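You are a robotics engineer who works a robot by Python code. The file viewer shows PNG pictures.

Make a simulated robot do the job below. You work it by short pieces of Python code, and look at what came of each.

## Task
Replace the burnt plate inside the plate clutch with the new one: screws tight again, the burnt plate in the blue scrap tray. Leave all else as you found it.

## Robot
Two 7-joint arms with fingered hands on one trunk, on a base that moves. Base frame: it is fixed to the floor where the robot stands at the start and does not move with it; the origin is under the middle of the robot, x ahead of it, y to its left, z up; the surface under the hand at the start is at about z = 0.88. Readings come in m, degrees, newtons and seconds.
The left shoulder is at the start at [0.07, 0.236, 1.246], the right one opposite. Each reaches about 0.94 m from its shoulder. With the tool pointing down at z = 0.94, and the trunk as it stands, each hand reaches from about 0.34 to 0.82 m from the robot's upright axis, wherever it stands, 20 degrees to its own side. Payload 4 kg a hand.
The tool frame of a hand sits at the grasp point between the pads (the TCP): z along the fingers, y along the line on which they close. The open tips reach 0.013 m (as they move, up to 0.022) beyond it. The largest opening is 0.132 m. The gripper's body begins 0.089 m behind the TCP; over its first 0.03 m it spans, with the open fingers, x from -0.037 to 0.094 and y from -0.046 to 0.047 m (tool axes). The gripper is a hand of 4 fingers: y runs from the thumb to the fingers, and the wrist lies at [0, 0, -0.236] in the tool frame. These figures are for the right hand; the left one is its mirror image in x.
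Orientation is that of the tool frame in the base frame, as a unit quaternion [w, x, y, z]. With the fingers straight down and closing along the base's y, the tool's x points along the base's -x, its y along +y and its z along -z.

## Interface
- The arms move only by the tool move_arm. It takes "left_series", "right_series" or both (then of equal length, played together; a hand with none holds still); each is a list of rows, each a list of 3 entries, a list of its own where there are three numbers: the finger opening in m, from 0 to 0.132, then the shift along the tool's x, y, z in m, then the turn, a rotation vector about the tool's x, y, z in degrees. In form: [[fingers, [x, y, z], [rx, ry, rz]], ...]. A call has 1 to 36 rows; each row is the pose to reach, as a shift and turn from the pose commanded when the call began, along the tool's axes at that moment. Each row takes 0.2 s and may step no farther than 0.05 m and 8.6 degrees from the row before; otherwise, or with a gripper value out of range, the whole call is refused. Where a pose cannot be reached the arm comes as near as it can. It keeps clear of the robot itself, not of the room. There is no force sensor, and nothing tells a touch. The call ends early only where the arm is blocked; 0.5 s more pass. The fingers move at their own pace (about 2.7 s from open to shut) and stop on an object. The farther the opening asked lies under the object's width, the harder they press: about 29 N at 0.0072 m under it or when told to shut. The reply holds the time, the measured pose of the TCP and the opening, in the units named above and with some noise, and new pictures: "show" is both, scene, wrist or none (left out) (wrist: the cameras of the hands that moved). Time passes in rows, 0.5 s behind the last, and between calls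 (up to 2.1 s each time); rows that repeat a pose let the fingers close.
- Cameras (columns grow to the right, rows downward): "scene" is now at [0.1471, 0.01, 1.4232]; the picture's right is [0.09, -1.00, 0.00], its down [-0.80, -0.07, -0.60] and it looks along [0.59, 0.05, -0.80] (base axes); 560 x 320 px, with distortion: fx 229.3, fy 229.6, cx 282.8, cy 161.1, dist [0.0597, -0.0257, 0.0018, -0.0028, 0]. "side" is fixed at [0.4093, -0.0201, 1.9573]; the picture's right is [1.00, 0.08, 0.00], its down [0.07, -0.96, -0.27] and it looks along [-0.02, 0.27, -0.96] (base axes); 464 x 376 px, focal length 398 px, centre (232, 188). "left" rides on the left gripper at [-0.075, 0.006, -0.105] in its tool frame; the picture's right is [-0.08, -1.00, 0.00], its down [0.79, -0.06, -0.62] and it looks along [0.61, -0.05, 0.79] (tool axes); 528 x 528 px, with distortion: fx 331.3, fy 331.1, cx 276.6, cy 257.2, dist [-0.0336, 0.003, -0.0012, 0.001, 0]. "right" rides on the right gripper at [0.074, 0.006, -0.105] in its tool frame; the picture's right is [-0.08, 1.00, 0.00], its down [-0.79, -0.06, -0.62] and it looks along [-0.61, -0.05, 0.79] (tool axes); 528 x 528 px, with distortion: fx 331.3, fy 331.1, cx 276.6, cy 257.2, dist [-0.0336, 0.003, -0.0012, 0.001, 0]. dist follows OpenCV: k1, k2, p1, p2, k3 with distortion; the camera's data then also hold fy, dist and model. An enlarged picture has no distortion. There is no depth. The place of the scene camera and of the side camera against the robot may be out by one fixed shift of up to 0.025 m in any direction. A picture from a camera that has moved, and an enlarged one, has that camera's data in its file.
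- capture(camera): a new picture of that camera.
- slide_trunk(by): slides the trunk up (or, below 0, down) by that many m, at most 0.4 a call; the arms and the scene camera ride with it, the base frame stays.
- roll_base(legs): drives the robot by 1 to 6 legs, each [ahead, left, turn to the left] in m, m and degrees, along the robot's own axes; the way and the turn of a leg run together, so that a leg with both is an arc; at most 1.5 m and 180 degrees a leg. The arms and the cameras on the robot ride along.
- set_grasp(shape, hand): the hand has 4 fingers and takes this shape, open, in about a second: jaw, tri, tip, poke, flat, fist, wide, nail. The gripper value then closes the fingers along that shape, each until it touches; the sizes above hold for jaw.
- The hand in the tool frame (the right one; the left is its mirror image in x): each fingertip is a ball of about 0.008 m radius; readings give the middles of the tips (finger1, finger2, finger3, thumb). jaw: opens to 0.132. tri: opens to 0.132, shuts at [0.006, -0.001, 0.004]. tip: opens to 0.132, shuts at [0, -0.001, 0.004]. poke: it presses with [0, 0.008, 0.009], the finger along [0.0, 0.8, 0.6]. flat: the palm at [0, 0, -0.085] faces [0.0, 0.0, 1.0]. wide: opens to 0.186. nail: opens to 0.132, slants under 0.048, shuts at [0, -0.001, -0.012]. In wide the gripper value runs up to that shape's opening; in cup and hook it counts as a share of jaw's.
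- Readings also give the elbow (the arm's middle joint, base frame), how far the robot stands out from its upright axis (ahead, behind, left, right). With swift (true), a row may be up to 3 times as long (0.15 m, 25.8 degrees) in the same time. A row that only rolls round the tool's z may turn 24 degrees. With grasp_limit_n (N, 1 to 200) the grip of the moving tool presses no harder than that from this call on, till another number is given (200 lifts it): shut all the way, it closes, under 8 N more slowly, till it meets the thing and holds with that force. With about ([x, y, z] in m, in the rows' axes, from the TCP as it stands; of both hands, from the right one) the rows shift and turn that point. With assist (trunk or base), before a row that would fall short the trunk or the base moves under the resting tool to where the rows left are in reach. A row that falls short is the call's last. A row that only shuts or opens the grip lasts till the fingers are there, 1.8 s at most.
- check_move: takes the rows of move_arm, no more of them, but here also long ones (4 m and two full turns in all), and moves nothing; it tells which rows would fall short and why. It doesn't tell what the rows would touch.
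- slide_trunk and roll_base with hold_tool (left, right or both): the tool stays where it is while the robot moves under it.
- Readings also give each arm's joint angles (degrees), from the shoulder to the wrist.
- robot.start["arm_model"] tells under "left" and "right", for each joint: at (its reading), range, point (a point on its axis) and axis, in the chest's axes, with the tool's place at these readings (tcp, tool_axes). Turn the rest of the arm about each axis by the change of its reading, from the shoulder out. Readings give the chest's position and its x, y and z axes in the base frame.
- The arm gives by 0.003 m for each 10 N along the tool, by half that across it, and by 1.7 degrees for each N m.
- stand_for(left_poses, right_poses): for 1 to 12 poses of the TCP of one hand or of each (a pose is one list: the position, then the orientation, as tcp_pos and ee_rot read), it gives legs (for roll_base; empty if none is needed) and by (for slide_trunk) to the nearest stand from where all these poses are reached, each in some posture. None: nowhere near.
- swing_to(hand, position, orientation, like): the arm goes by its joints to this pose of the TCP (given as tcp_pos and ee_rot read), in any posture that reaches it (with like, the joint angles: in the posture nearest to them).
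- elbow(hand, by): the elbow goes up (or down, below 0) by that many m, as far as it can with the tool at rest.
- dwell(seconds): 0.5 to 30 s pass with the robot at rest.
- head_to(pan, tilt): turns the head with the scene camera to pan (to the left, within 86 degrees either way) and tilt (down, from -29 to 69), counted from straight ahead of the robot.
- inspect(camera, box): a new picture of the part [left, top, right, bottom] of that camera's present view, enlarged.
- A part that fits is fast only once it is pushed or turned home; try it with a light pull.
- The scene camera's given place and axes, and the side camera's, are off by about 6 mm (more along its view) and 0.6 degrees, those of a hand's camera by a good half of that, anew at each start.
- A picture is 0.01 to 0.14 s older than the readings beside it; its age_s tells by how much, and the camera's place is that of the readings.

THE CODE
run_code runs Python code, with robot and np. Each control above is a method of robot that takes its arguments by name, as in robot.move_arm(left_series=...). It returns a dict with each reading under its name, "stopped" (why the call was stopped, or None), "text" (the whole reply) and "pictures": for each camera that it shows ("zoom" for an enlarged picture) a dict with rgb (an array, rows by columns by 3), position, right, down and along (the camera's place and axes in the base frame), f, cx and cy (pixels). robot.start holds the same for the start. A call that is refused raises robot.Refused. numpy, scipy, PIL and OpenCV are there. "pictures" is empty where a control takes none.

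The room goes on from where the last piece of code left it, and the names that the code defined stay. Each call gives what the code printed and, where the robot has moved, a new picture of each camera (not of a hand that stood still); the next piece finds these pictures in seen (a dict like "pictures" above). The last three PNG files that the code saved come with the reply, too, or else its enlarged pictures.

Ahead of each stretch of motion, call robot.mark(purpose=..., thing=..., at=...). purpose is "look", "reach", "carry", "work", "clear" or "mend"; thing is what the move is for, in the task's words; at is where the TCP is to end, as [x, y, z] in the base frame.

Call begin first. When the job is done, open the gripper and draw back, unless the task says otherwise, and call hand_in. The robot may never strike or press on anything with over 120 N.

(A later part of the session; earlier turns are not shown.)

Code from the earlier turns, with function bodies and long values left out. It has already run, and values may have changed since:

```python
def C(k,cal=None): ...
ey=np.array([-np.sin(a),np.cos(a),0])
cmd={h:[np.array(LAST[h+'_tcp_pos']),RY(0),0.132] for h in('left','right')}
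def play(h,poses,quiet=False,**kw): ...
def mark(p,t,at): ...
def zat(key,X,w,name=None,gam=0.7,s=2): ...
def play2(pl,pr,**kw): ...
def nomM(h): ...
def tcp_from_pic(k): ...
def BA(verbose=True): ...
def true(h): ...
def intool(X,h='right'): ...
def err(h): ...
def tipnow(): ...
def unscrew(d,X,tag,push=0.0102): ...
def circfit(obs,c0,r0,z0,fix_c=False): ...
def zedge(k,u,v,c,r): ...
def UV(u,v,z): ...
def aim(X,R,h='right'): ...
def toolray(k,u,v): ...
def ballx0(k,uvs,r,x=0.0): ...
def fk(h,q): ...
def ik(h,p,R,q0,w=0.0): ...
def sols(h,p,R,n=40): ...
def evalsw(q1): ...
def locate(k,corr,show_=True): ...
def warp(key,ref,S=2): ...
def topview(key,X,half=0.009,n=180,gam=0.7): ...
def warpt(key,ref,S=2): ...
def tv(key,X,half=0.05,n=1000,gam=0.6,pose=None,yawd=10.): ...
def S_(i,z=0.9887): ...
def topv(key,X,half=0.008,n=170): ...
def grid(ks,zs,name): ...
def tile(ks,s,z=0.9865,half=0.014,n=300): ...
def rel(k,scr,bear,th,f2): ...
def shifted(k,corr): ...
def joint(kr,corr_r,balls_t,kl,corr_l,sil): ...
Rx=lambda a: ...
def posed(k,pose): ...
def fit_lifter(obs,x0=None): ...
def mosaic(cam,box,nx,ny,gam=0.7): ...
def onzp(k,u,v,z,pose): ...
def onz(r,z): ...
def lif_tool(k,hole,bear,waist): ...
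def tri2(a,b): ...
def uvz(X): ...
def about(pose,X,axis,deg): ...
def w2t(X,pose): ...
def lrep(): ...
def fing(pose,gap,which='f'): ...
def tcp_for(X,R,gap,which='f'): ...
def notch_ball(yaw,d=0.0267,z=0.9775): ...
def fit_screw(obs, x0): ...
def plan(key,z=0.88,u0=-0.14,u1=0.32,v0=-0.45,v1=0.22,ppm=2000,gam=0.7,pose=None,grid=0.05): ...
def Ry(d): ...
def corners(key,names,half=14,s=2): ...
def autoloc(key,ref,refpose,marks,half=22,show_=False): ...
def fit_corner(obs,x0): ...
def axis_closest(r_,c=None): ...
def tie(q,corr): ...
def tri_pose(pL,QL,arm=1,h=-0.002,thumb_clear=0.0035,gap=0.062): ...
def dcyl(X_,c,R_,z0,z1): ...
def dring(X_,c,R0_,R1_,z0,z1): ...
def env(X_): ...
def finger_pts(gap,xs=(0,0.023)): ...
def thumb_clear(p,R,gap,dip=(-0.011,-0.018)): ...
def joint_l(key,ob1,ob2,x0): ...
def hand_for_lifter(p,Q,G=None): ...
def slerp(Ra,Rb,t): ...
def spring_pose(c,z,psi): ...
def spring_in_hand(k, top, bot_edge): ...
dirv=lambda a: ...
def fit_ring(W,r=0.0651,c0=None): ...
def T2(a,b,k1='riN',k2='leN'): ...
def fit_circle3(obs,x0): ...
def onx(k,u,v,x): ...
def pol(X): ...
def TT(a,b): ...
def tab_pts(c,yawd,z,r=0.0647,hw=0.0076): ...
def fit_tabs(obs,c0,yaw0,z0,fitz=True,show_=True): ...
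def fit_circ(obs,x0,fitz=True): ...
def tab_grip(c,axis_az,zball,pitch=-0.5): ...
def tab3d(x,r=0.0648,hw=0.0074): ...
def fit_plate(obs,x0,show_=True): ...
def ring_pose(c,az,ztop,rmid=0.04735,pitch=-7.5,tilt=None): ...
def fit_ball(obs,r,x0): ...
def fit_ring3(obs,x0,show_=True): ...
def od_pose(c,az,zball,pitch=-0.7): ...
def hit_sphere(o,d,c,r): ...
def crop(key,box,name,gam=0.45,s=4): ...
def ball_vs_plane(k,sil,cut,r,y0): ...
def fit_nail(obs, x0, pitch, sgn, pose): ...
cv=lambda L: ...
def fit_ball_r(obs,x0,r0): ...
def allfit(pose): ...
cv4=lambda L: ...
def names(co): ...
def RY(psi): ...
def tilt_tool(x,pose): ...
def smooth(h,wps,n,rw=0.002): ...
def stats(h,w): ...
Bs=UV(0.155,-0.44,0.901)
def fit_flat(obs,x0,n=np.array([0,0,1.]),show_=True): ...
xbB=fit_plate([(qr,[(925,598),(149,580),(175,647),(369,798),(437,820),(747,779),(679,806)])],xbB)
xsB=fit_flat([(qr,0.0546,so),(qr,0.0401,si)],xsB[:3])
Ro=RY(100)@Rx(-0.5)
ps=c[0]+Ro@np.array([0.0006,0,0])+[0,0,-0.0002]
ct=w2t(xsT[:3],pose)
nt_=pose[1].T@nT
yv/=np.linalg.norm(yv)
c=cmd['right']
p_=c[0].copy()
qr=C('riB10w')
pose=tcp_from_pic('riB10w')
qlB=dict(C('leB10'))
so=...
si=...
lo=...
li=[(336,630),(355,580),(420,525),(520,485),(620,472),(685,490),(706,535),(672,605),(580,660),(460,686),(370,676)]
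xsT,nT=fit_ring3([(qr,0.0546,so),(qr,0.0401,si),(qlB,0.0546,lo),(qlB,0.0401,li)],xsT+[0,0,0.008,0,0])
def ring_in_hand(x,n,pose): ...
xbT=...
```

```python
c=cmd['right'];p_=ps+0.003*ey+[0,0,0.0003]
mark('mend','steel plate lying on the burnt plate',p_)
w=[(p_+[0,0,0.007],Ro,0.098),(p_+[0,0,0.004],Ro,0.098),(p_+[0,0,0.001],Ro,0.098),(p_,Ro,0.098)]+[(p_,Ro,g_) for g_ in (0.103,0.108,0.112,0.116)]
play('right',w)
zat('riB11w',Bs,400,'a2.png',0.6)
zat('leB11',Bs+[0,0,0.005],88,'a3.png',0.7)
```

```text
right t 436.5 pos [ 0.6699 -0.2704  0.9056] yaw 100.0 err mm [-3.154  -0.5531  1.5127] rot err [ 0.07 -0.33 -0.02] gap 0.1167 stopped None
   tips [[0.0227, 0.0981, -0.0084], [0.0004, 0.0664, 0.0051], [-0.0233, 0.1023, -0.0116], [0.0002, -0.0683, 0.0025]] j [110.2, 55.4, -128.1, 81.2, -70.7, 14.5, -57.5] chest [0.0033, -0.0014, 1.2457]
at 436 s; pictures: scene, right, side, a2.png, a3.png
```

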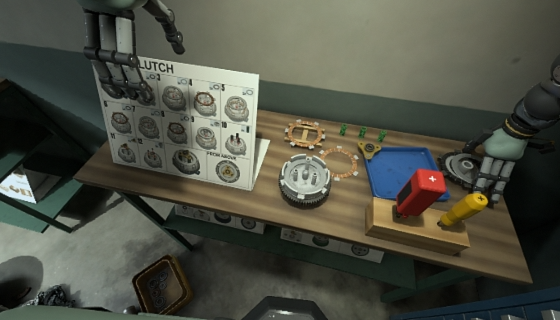

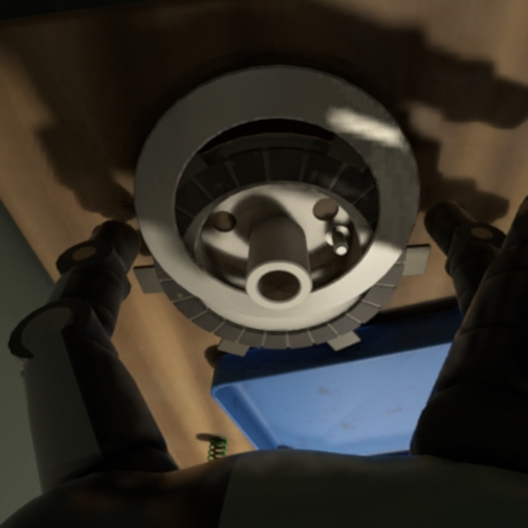

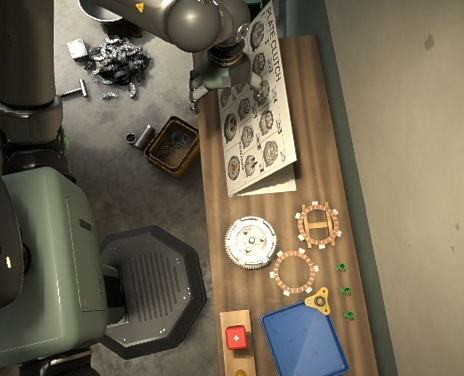

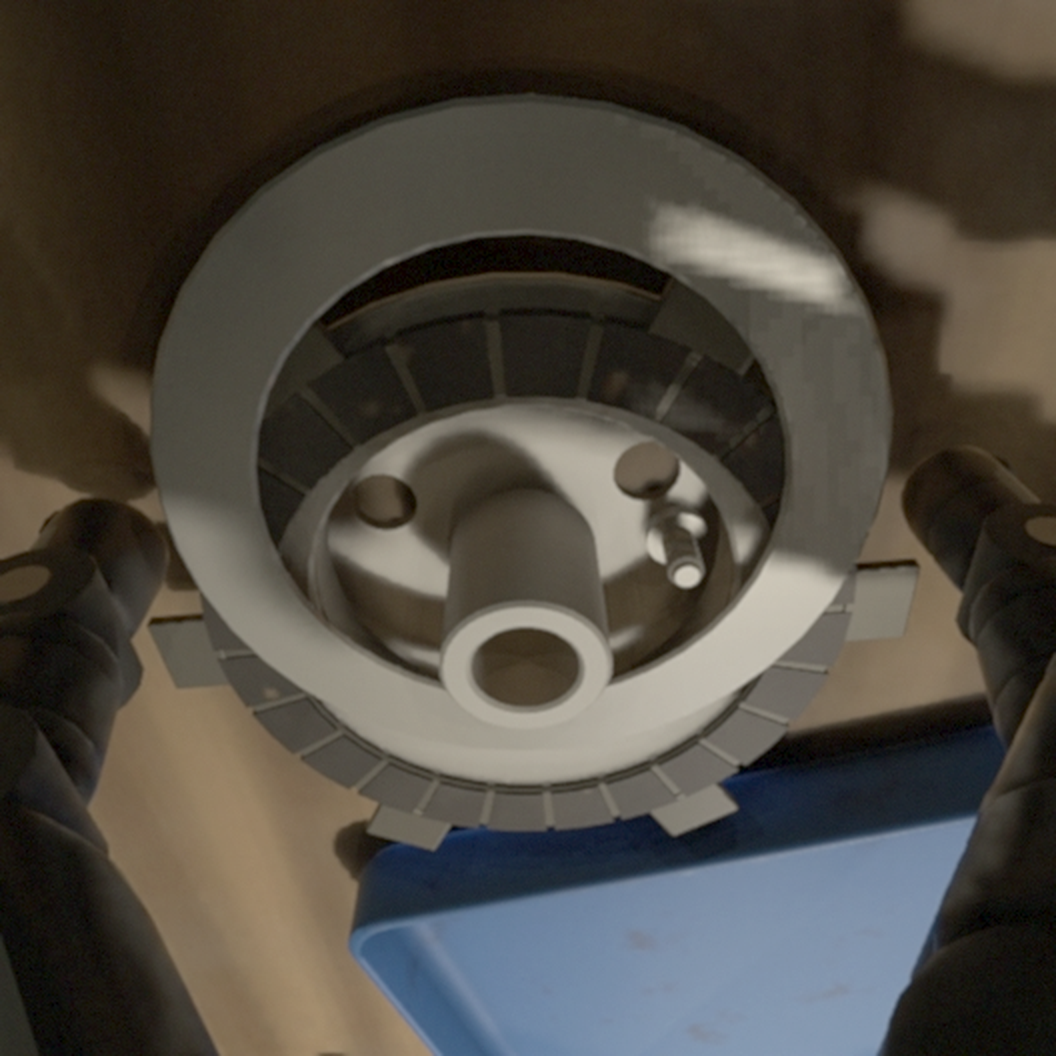

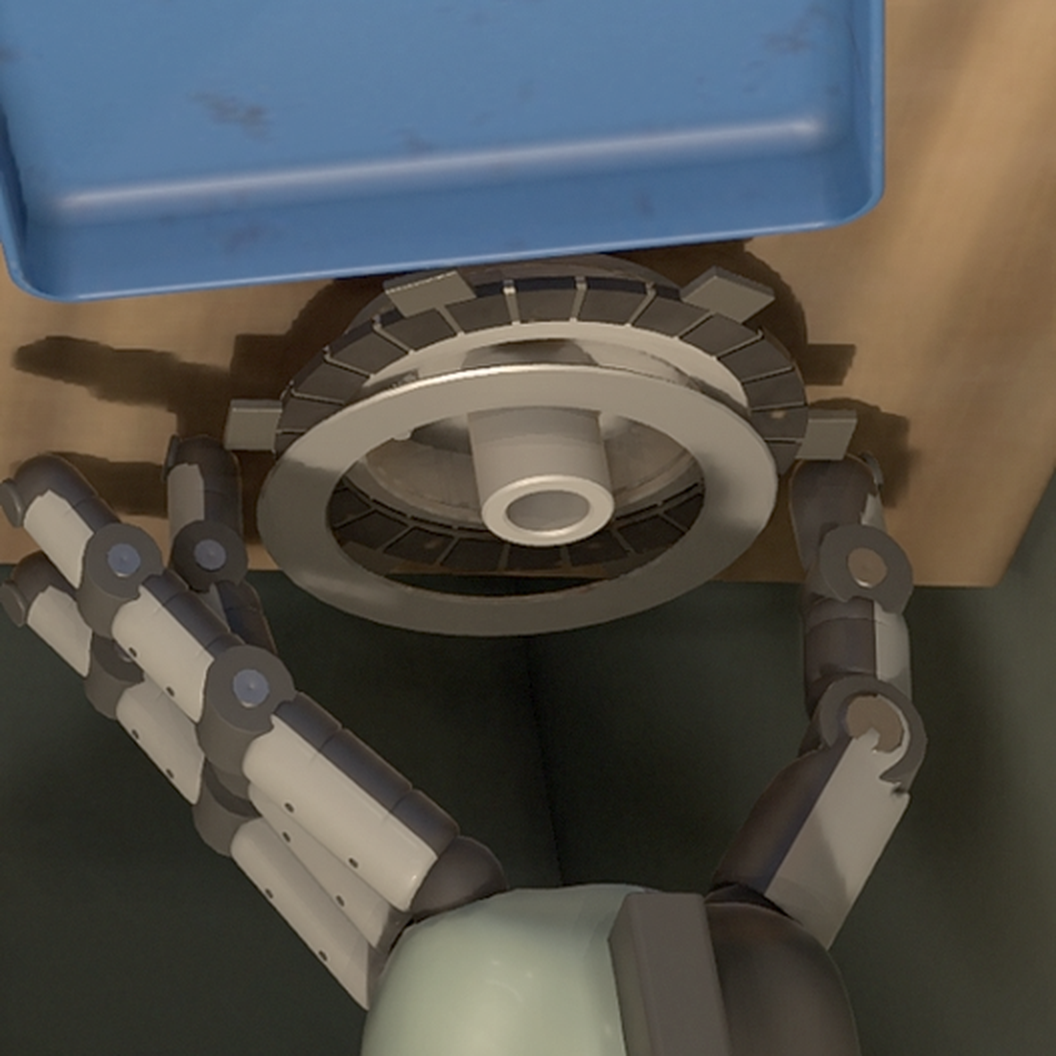

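```python
qr=C('riB11w');pose=tcp_from_pic('riB11w');print(uvz(pose[0]),'pic-cmd',(pose[0]-cmd['right'][0])*1000)
xbB=fit_plate([(qr,[(919,565),(905,637),(148,623),(174,688),(367,833),(434,852),(740,812),(673,838)])],xbB+[0.004,0.007,0,0,0,0])
print('burnt in tool',w2t(xbB[:3],pose)*1000,tilt_tool(xbB,pose))
so=[(151,430),(165,335),(210,245),(295,165),(400,118),(525,99),(650,118),(760,178),(850,275),(890,400),(882,500),(850,585),(780,660),(670,722),(530,749),(410,732),(300,685),(215,605),(168,520)]
si=[(253,460),(266,380),(325,302),(415,252),(520,232),(630,250),(730,315),(782,410),(788,500),(750,585),(670,658),(410,672),(335,628),(272,550)]
xsB=fit_flat([(qr,0.0546,so),(qr,0.0401,si)],xsB[:3])
xsB2,_=fit_ring3([(qr,0.0546,so),(qr,0.0401,si)],np.r_[xsB,0,0])
print('steel in tool',w2t(xsB[:3],pose)*1000,w2t(xsB2[:3],pose)*1000)
```

```text
[ 155.2 -441.1  906.3] pic-cmd [-2.9986 -1.8316  2.191 ]
plate: centre [ 157.  -419.6  901.1] tilt [1.   0.86] yaw 11.59 res [ 0.8  0.6 -0.6 -1.3 -1.4  0.9  2.1 -1.3  0.5  0.5 -1.1 -0.3 -1.9  0.3  2.1  0.3]
burnt in tool [-21.5441  -1.877    5.2179] [ 0.89 -0.29]
flat ring: centre [ 155.7 -445.1  902.4] res [ 0.1  0.1  0.2  0.1 -0.2 -0.2 -0.1 -0.5 -0.3 -0.3  0.   1.1  0.6  0.1 -0.1 -0.6  0.  -0.2 -0.   0.2  0.8  0.5 -0.1 -0.   0.1  0.1 -0.1  0.2  0.
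  0.3 -0.5 -0.3  0.2]
ring: centre [ 156.1 -445.1  902.6] slope up along u,v (deg) [-1.1 -0.3] res [-0.  -0.1 -0.  -0.1 -0.3 -0.1  0.  -0.3 -0.1 -0.3 -0.2  0.7  0.2 -0.2  0.1 -0.2  0.5  0.1  0.  -0.   0.5  0.2 -0.1  0.1  0.4  0.4  0.1  0.2 -0.1
  0.1 -0.3 -0.2  0.2]
steel in tool [ 3.9519 -0.5385  3.8801] [ 3.9879 -0.8812  3.6635]
at 436 s; pictures: none, as the robot has not moved
```

```python
c=cmd['right'];Ro=RY(100)@Rx(-1.8)
ps=c[0]+Ro@np.array([0.0039,-0.0003,0])
mark('reach','steel plate lying on the burnt plate',ps)
play('right',[((c[0]+ps)/2,RY(100)@Rx(-1.2),0.116),(ps,Ro,0.116)])
zat('riB12w',Bs,400,'a1.png',0.6)
zat('leB12',Bs+[0,0,0.005],88,'a3.png',0.7)
```

```text
right t 437.4 pos [ 0.672  -0.2731  0.9057] yaw 99.8 err mm [-2.0266  0.5355  1.6221] rot err [-0.01 -0.01 -0.18] gap 0.117 stopped None
   tips [[0.0233, 0.0989, -0.0088], [0.0004, 0.0664, 0.0051], [-0.0234, 0.1016, -0.01], [0.0002, -0.0683, 0.0025]] j [109.6, 54.1, -128.5, 78.7, -71.6, 16.3, -58.9] chest [0.0035, -0.0012, 1.2457]
at 437 s; pictures: scene, right, side, a1.png, a3.png
```

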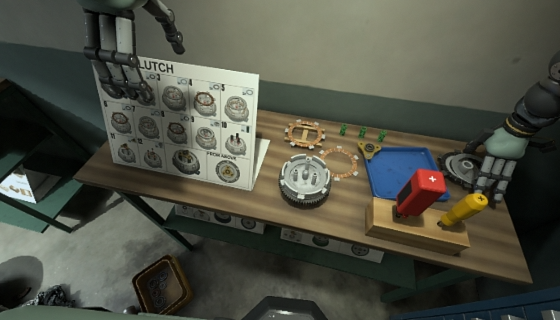

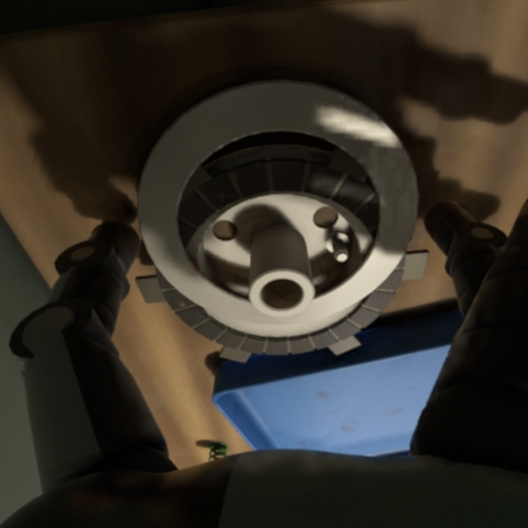

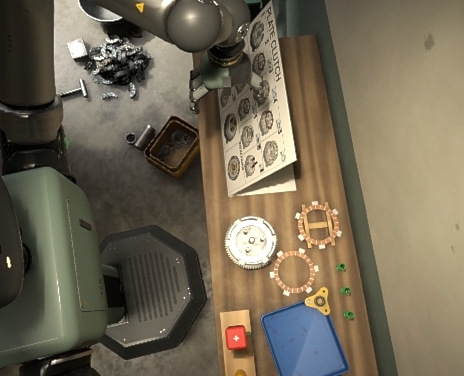

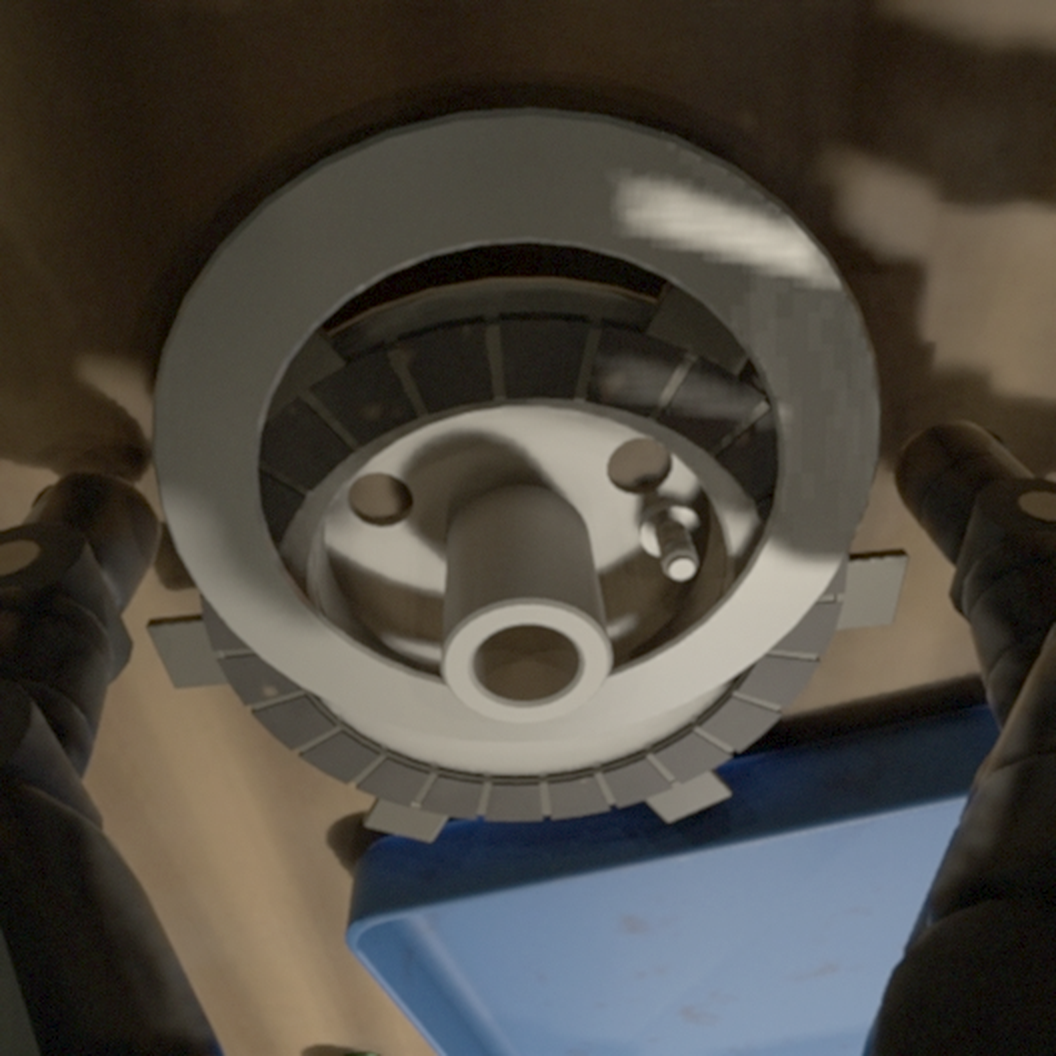

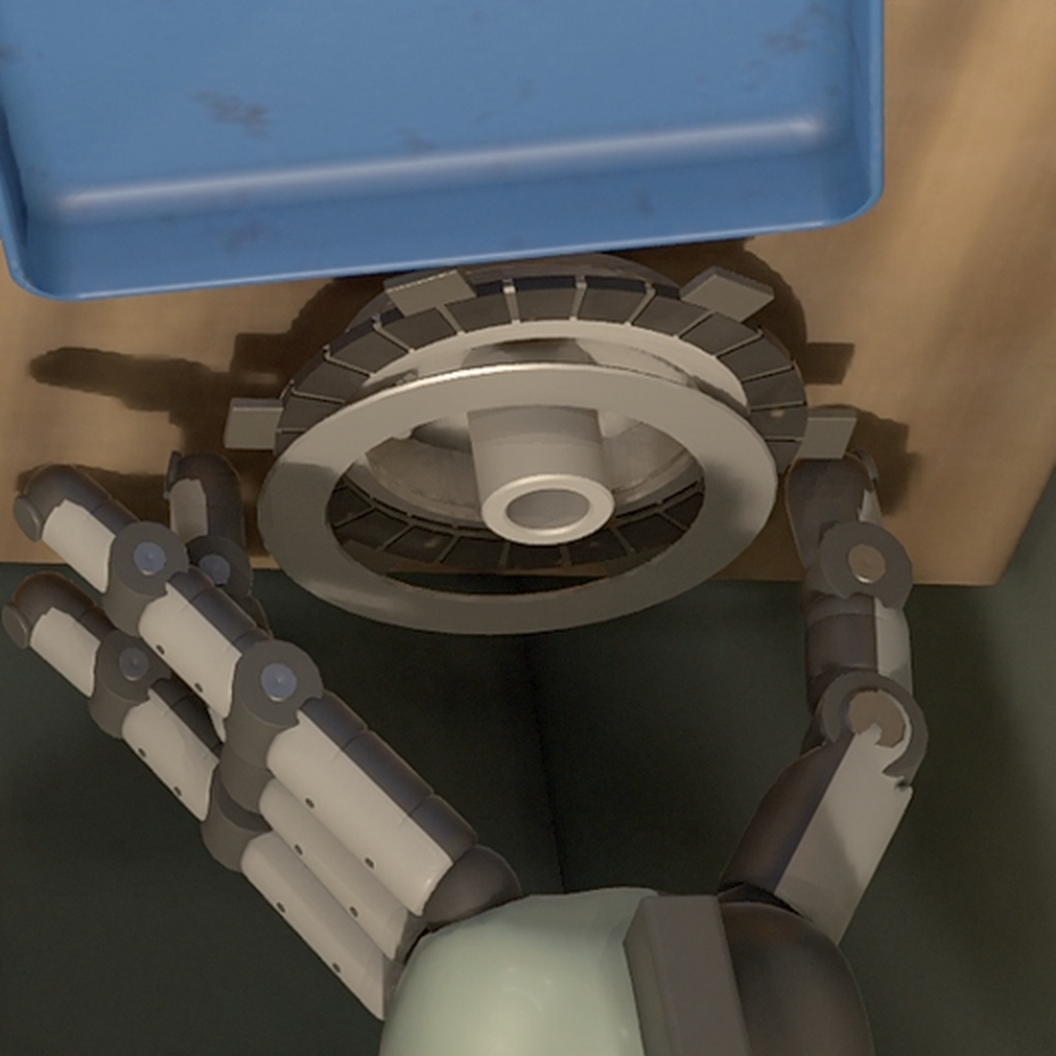

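```python
mark('carry','steel plate',UV(0.187,0.032,0.9))
play('right',[(ps,Ro,g_) for g_ in (0.112,0.108,0.104,0.104)],grasp_limit_n=6)
zat('riB13w',Bs,400,'a1.png',0.6)
zat('leB13',Bs+[0,0,0.005],88,'a3.png',0.7)
```

```text
right t 439.3 pos [ 0.6722 -0.2729  0.906 ] yaw 100.0 err mm [-1.8266  0.7355  1.9221] rot err [ 0.01 -0.17 -0.02] gap 0.1044 stopped None
   tips [[0.0231, 0.0862, -0.0006], [0.0, 0.0589, 0.0065], [-0.0232, 0.0904, -0.0018], [0.0003, -0.0598, 0.0042]] j [109.7, 54.2, -128.5, 78.7, -71.5, 16.2, -58.9] chest [0.0033, -0.0014, 1.2457]
at 439 s; pictures: scene, right, side, a1.png, a3.png
```

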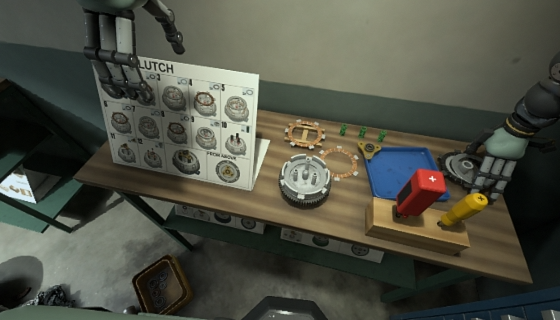

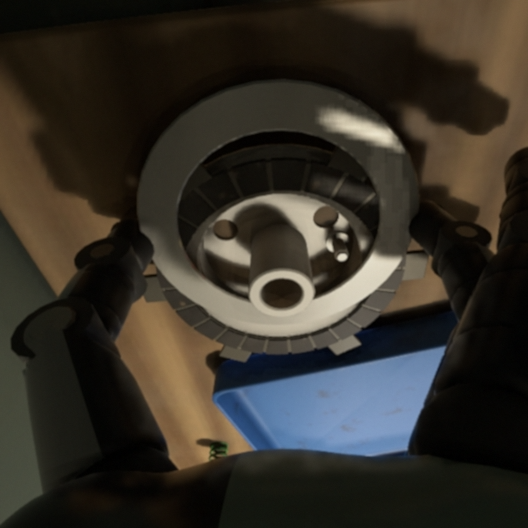

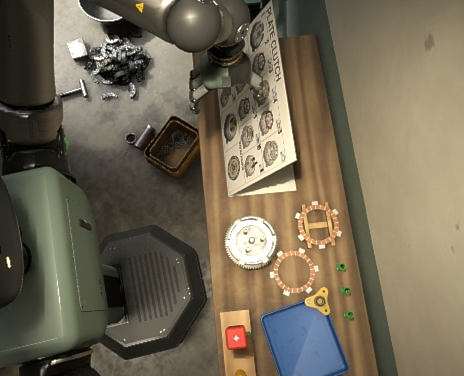

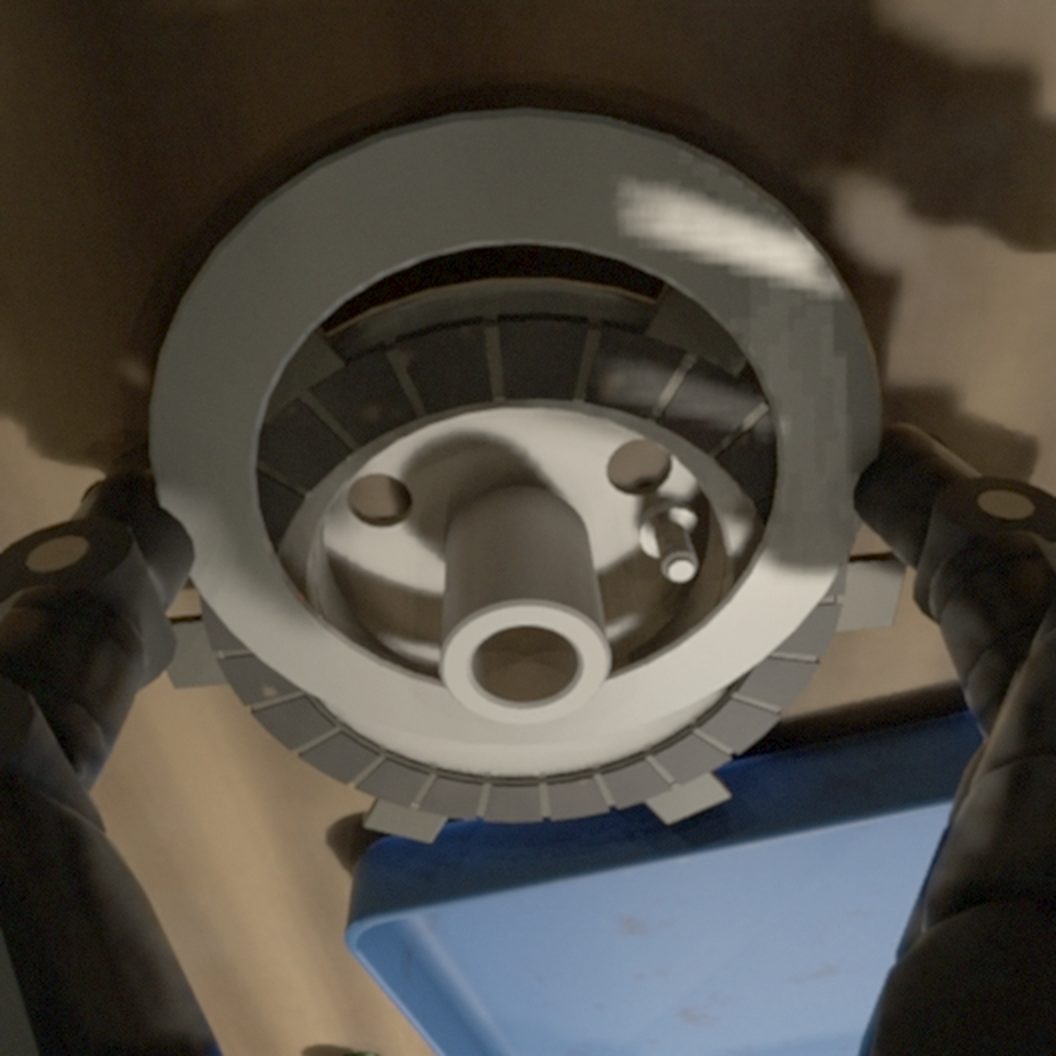

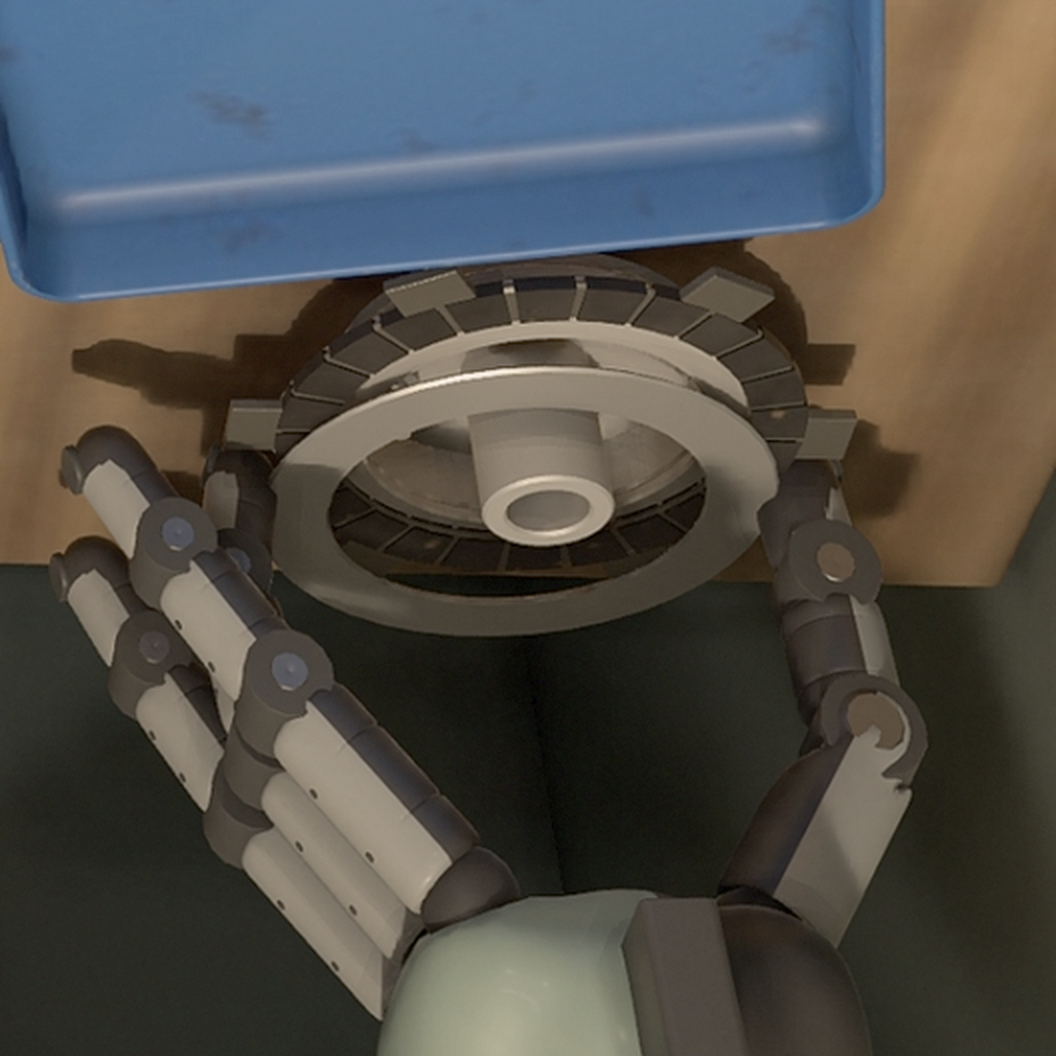

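```python
play('right',[(ps+[0,0,dz]+dv*ey,Ro,0.104) for dz,dv in ((0.001,0),(0.004,0.0005),(0.008,0.002),(0.010,0.003))])
zat('riB14w',Bs,400,'a1.png',0.6)
zat('leB14',Bs+[0,0,0.005],88,'a3.png',0.7)
```

```text
right t 440.6 pos [ 0.6713 -0.271   0.916 ] yaw 100.0 err mm [-2.2056 -0.3189  1.9221] rot err [ 0.01 -0.17 -0.02] gap 0.1036 stopped None
   tips [[0.0226, 0.0839, 0.0007], [-0.0002, 0.0599, 0.0064], [-0.0236, 0.087, -0.0005], [-0.0002, -0.0609, 0.0043]] j [110.7, 54.2, -128.1, 79.2, -72.8, 16.4, -58.8] chest [0.0034, -0.0015, 1.2457]
at 441 s; pictures: scene, right, side, a1.png, a3.png
```

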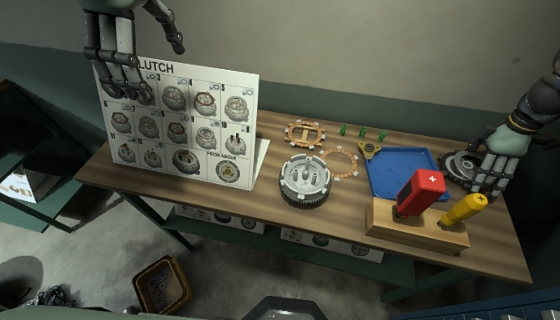

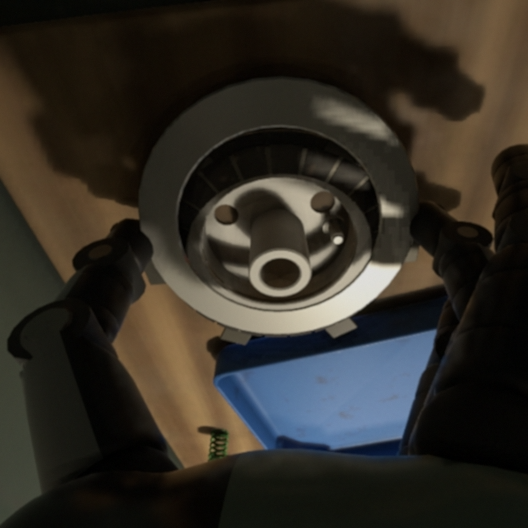

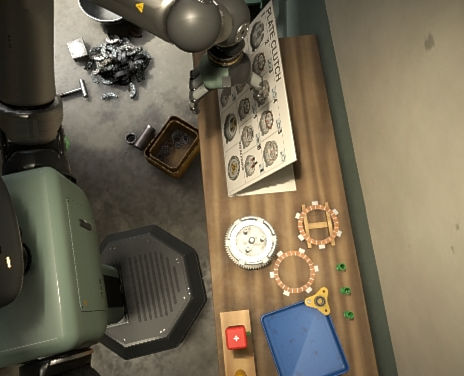

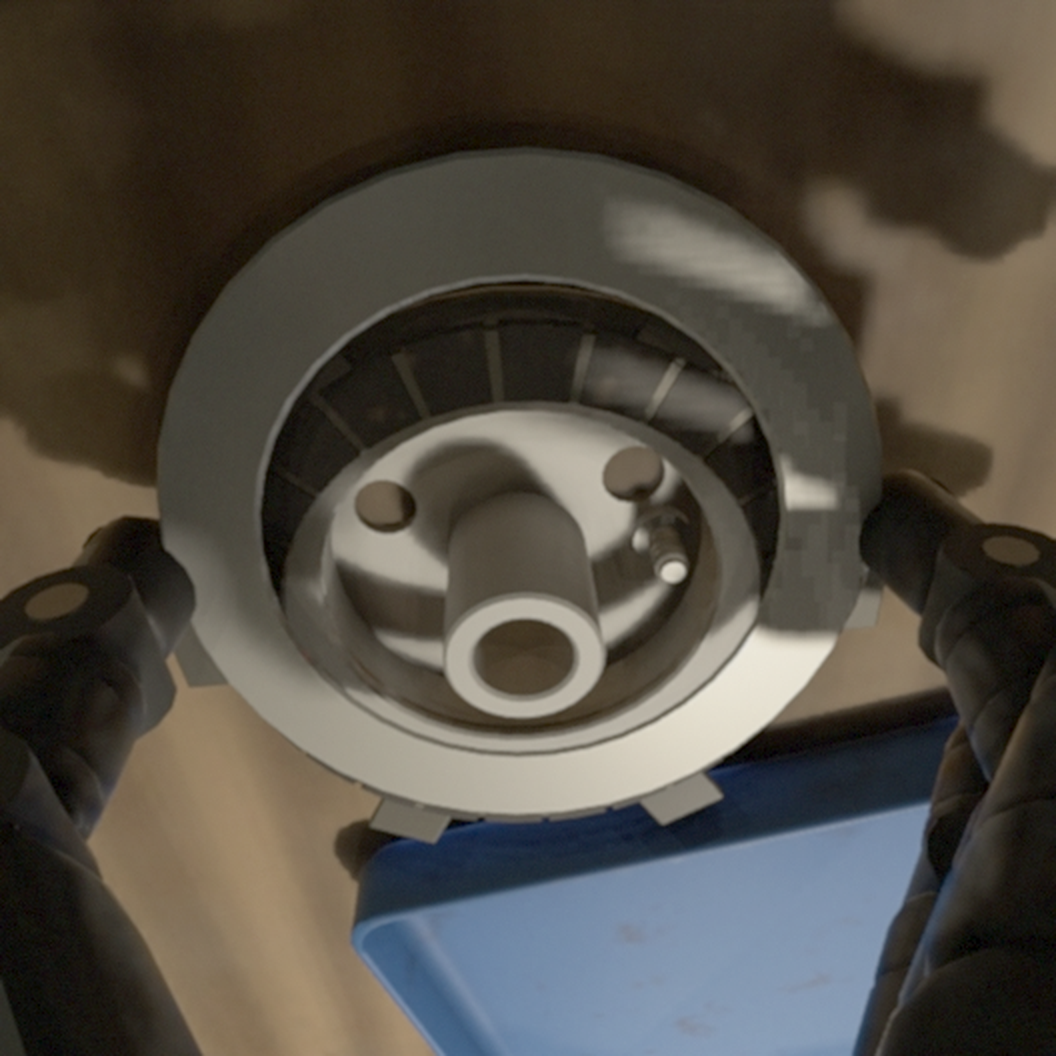

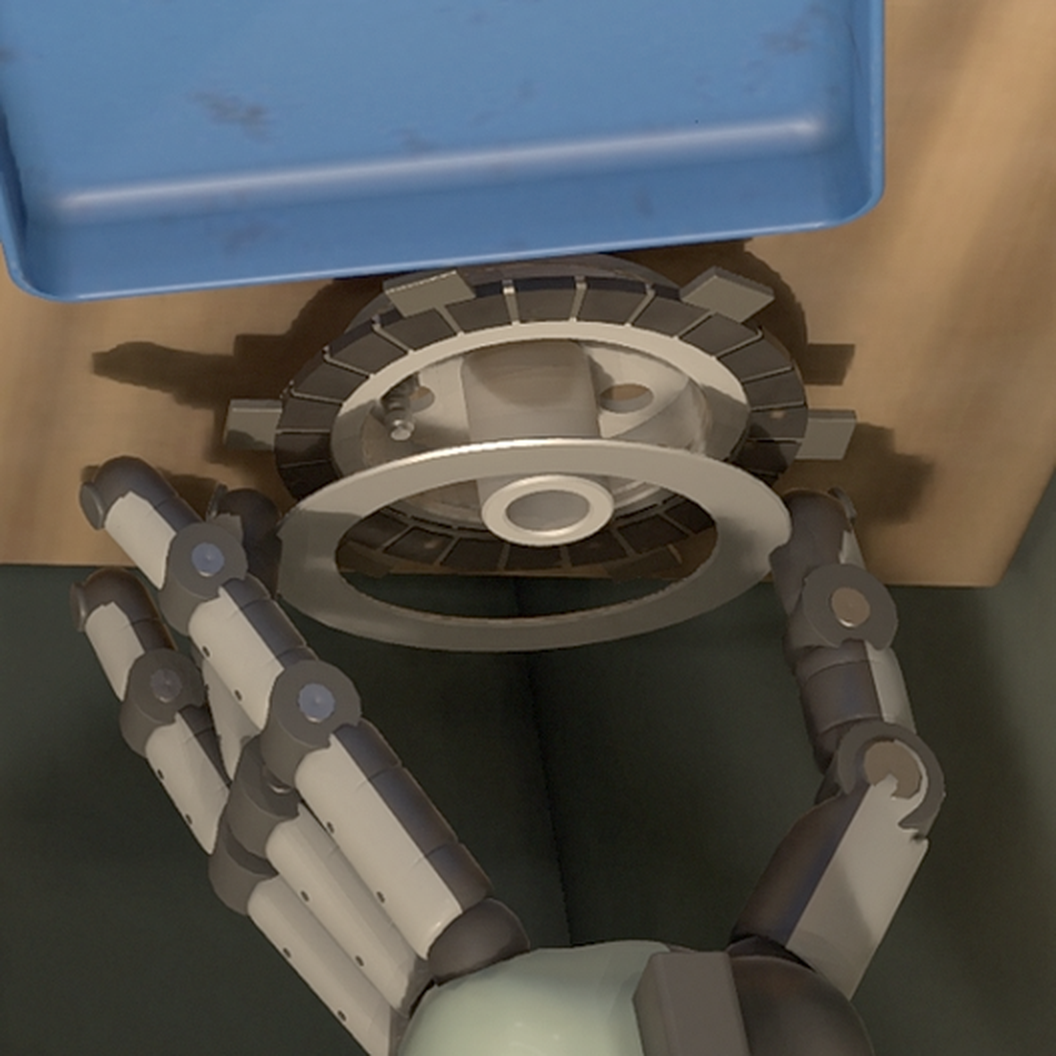

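```python
qr=C('riB14w');pose=tcp_from_pic('riB14w')
qlB=dict(C('leB14'));qlB['position']=qlB['position']+0.0026*qlB['right']+0.0024*qlB['down']
so=[(158,490),(170,395),(215,300),(290,222),(400,170),(525,152),(645,170),(750,228),(835,320),(878,430),(880,470),(850,620),(780,715),(670,788),(530,813),(410,797),(290,742),(205,645)]
si=[(255,510),(266,435),(320,355),(410,297),(520,275),(630,295),(725,360),(778,460),(785,550),(755,635),(680,712),(530,754),(410,735),(325,680),(270,595)]
lo=[(278,535),(310,497),(380,466),(470,447),(560,442),(660,452),(750,482),(790,520),(750,582),(670,620),(580,643),(490,651),(390,642),(310,615)]
li=[(336,555),(360,520),(430,490),(530,473),(620,478),(690,500),(718,535),(680,580),(590,610),(490,618),(400,604)]
xsT,nT=fit_ring3([(qr,0.0546,so),(qr,0.0401,si),(qlB,0.0546,lo),(qlB,0.0401,li)],np.r_[xsB+[0,0,0.01],5,0])
ring_in_hand(xsT,nT,pose)
xsT,nT=fit_ring3([(qr,0.0546,so),(qr,0.0401,si)],xsT)
ring_in_hand(xsT,nT,pose)
```

```text
ring: centre [ 156.6 -443.3  912.5] slope up along u,v (deg) [-0.8  7.2] res [-0.5 -0.3 -0.1 -0.  -0.5 -0.6 -0.4 -0.7 -0.6 -0.4 -0.7 -0.3 -0.2  0.2 -1.1 -1.3 -0.3 -0.8 -0.   0.5  0.2 -0.1 -0.1  0.   0.1 -0.1  0.4  0.7  0.8
 -0.6 -0.1 -0.  -0.1 -2.2  0.2  0.9  0.7 -0.  -1.1 -0.9  0.6 -0.3 -0.1  1.6  2.2  0.8 -0.9 -1.5 -1.  -1.3 -0.5 -0.6 -0.3  0.2 -0.3 -1.4 -2.4 -3.5]
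centre [ 0.8937 -0.2889  1.9113] finger end [ 0.7854 54.3042  2.7713] thumb end [  1.002  -54.882    1.0513] [ 0.1249  0.0159 -0.992 ]
ring: centre [ 156.9 -443.   912. ] slope up along u,v (deg) [-1.8  7. ] res [-0.2 -0.1 -0.   0.1 -0.3 -0.3 -0.1 -0.3 -0.2 -0.1 -0.5 -0.3 -0.2  0.4 -0.6 -0.6  0.5 -0.2  0.   0.6  0.3  0.1  0.2  0.4  0.5  0.3  0.6  0.9  0.9
 -0.3  0.3  0.4  0.1]
centre [ 0.5269 -0.6085  2.4409] finger end [ 0.5364 53.9914  2.3632] thumb end [  0.5175 -55.2085   2.5185] [ 0.1208 -0.0014 -0.9927]
at 441 s; pictures: none, as the robot has not moved
```

```python
p_=cmd['right'][0].copy()
play('right',[(p_+[0,0,dz]+dv*ey,Ro@Ry(a_),0.104) for dz,dv,a_ in ((0.001,0.0005,1),(0.004,0.002,3),(0.009,0.005,5),(0.013,0.008,6.5),(0.015,0.010,7))])
zat('riB15w',cmd['right'][0]-[0,0,0.003],400,'a1.png',0.6)
zat('leB15',Bs+[0,0,0.015],88,'a3.png',0.7)
```

```text
right t 442.1 pos [ 0.671  -0.2613  0.9298] yaw 99.7 err mm [-0.7691 -0.467   0.7221] rot err [ 0.02 -0.39 -0.33] gap 0.1027 stopped None
   tips [[0.0229, 0.0962, -0.0076], [0.0004, 0.0602, 0.0047], [-0.0227, 0.095, -0.0068], [-0.0002, -0.0609, 0.0043]] j [112.2, 50.3, -128.3, 81.9, -76.8, 12.0, -53.6] chest [0.0033, -0.0013, 1.2457]
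at 442 s; pictures: scene, right, side, a1.png, a3.png
```

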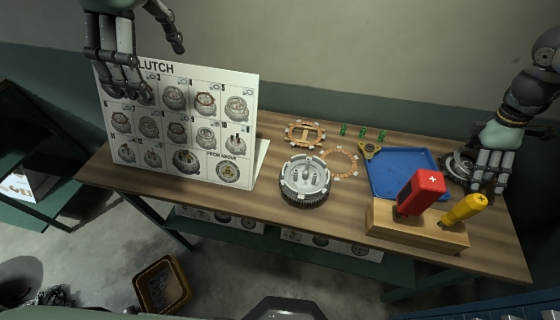

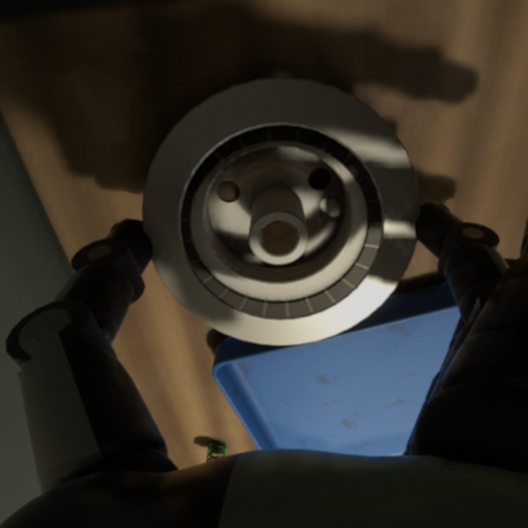

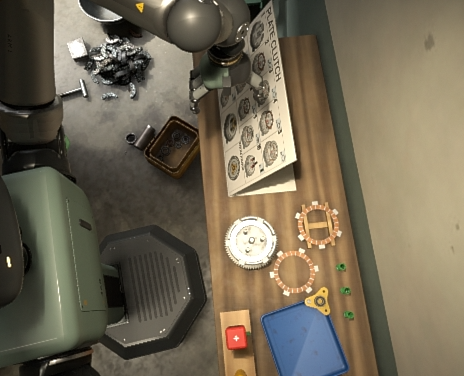

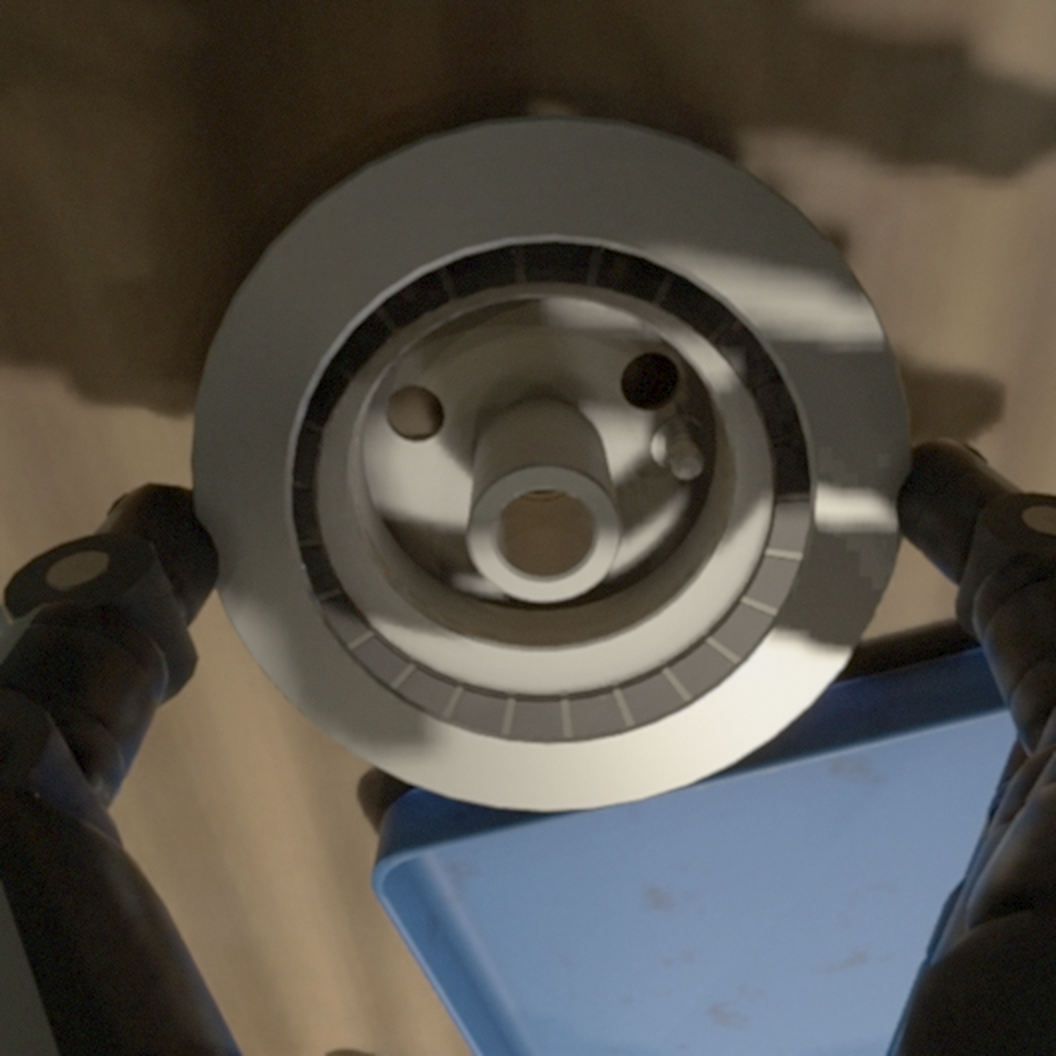

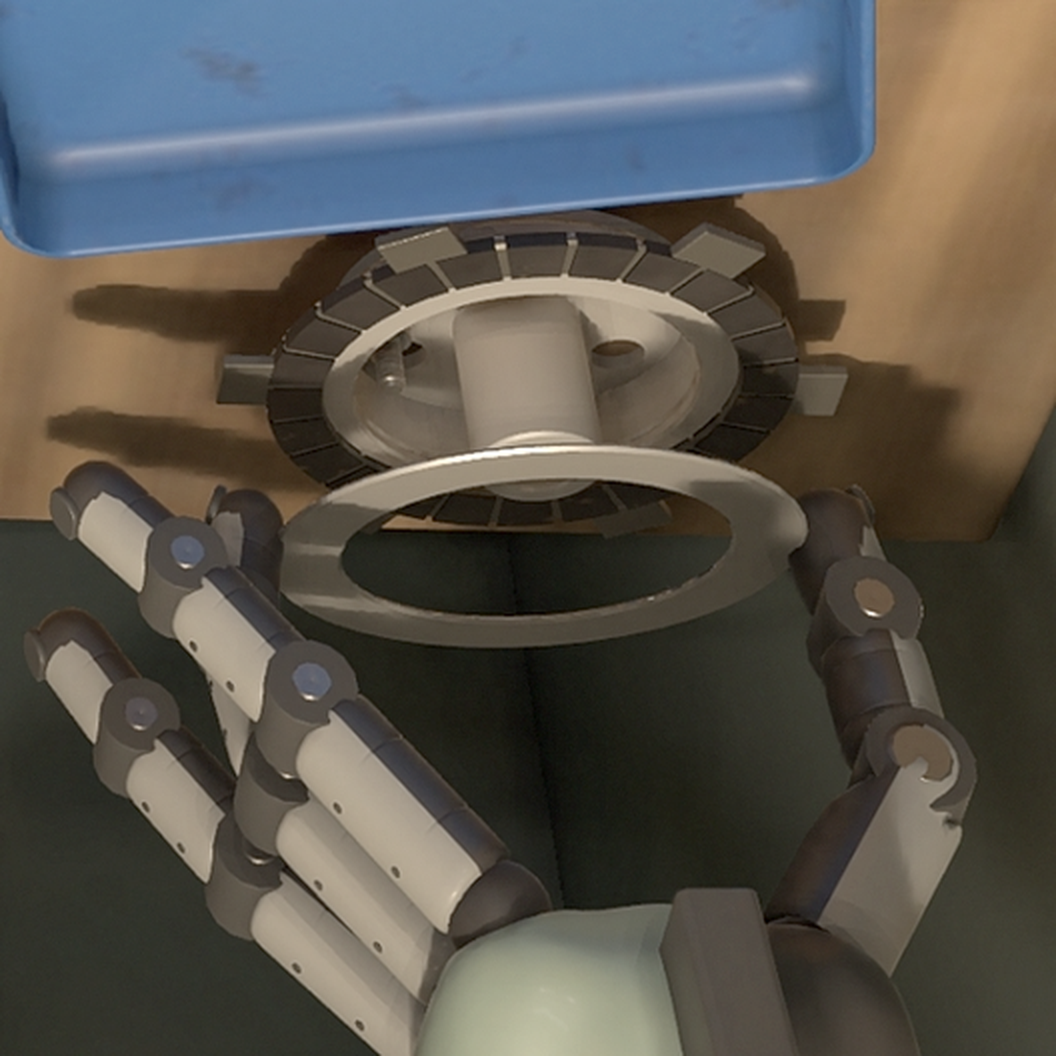

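```python
qr=C('riB15w');pose=tcp_from_pic('riB15w')
so=[(192,470),(205,370),(250,275),(330,192),(440,136),(555,119),(670,136),(780,198),(860,290),(907,410),(898,545),(850,665),(770,745),(670,796),(560,810),(430,792),(320,730),(235,620)]
si=[(287,490),(298,410),(345,325),(440,260),(555,235),(660,258),(750,320),(808,420),(815,520),(790,605),(720,690),(560,743),(440,720),(355,660),(300,570)]
xsT,nT=fit_ring3([(qr,0.0546,so),(qr,0.0401,si)],xsT+[0,0.01,0.015,0,0])
ring_in_hand(xsT,nT,pose)
```

```text
ring: centre [ 155.9 -433.1  927.8] slope up along u,v (deg) [-2.3  8.9] res [ 0.1  0.1 -0.  -0.2 -0.3 -0.3 -0.  -0.3 -0.5 -0.3 -1.   0.   0.   0.1 -0.8 -0.   0.  -0.6  0.1  0.3  0.5  0.   0.3  0.3  0.5  0.6  0.4  0.5  0.6
 -0.1  0.1  0.2  0.2]
centre [0.7597 0.2777 2.154 ] finger end [ 0.9485 54.8733  1.492 ] thumb end [  0.571 -54.318   2.816] [ 0.2742 -0.0126 -0.9616]
at 442 s; pictures: none, as the robot has not moved
```

```python
p_=cmd['right'][0].copy();R_c=cmd['right'][1]
play('right',[(p_,R_c,0.099),(p_+[0,0,0.001],R_c,0.099),(p_+[0,0,0.002],R_c,0.099)],grasp_limit_n=5)
zat('riB16w',cmd['right'][0]-[0,0,0.003],400,'a1.png',0.6)
zat('leB16',Bs+[0,0,0.015],88,'a3.png',0.7)
```

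```text
right t 443.2 pos [ 0.6687 -0.2609  0.9327] yaw 99.7 err mm [-3.0691 -0.067   1.6221] rot err [ 0.01 -0.23 -0.34] gap 0.1018 stopped None
   tips [[0.0232, 0.0866, -0.0014], [0.001, 0.0578, 0.0056], [-0.0231, 0.0883, -0.0007], [-0.0002, -0.0597, 0.0036]] j [112.5, 50.4, -128.2, 82.1, -77.1, 12.0, -53.5] chest [0.0033, -0.0013, 1.2457]
at 443 s; pictures: scene, side, a1.png, a3.png
```

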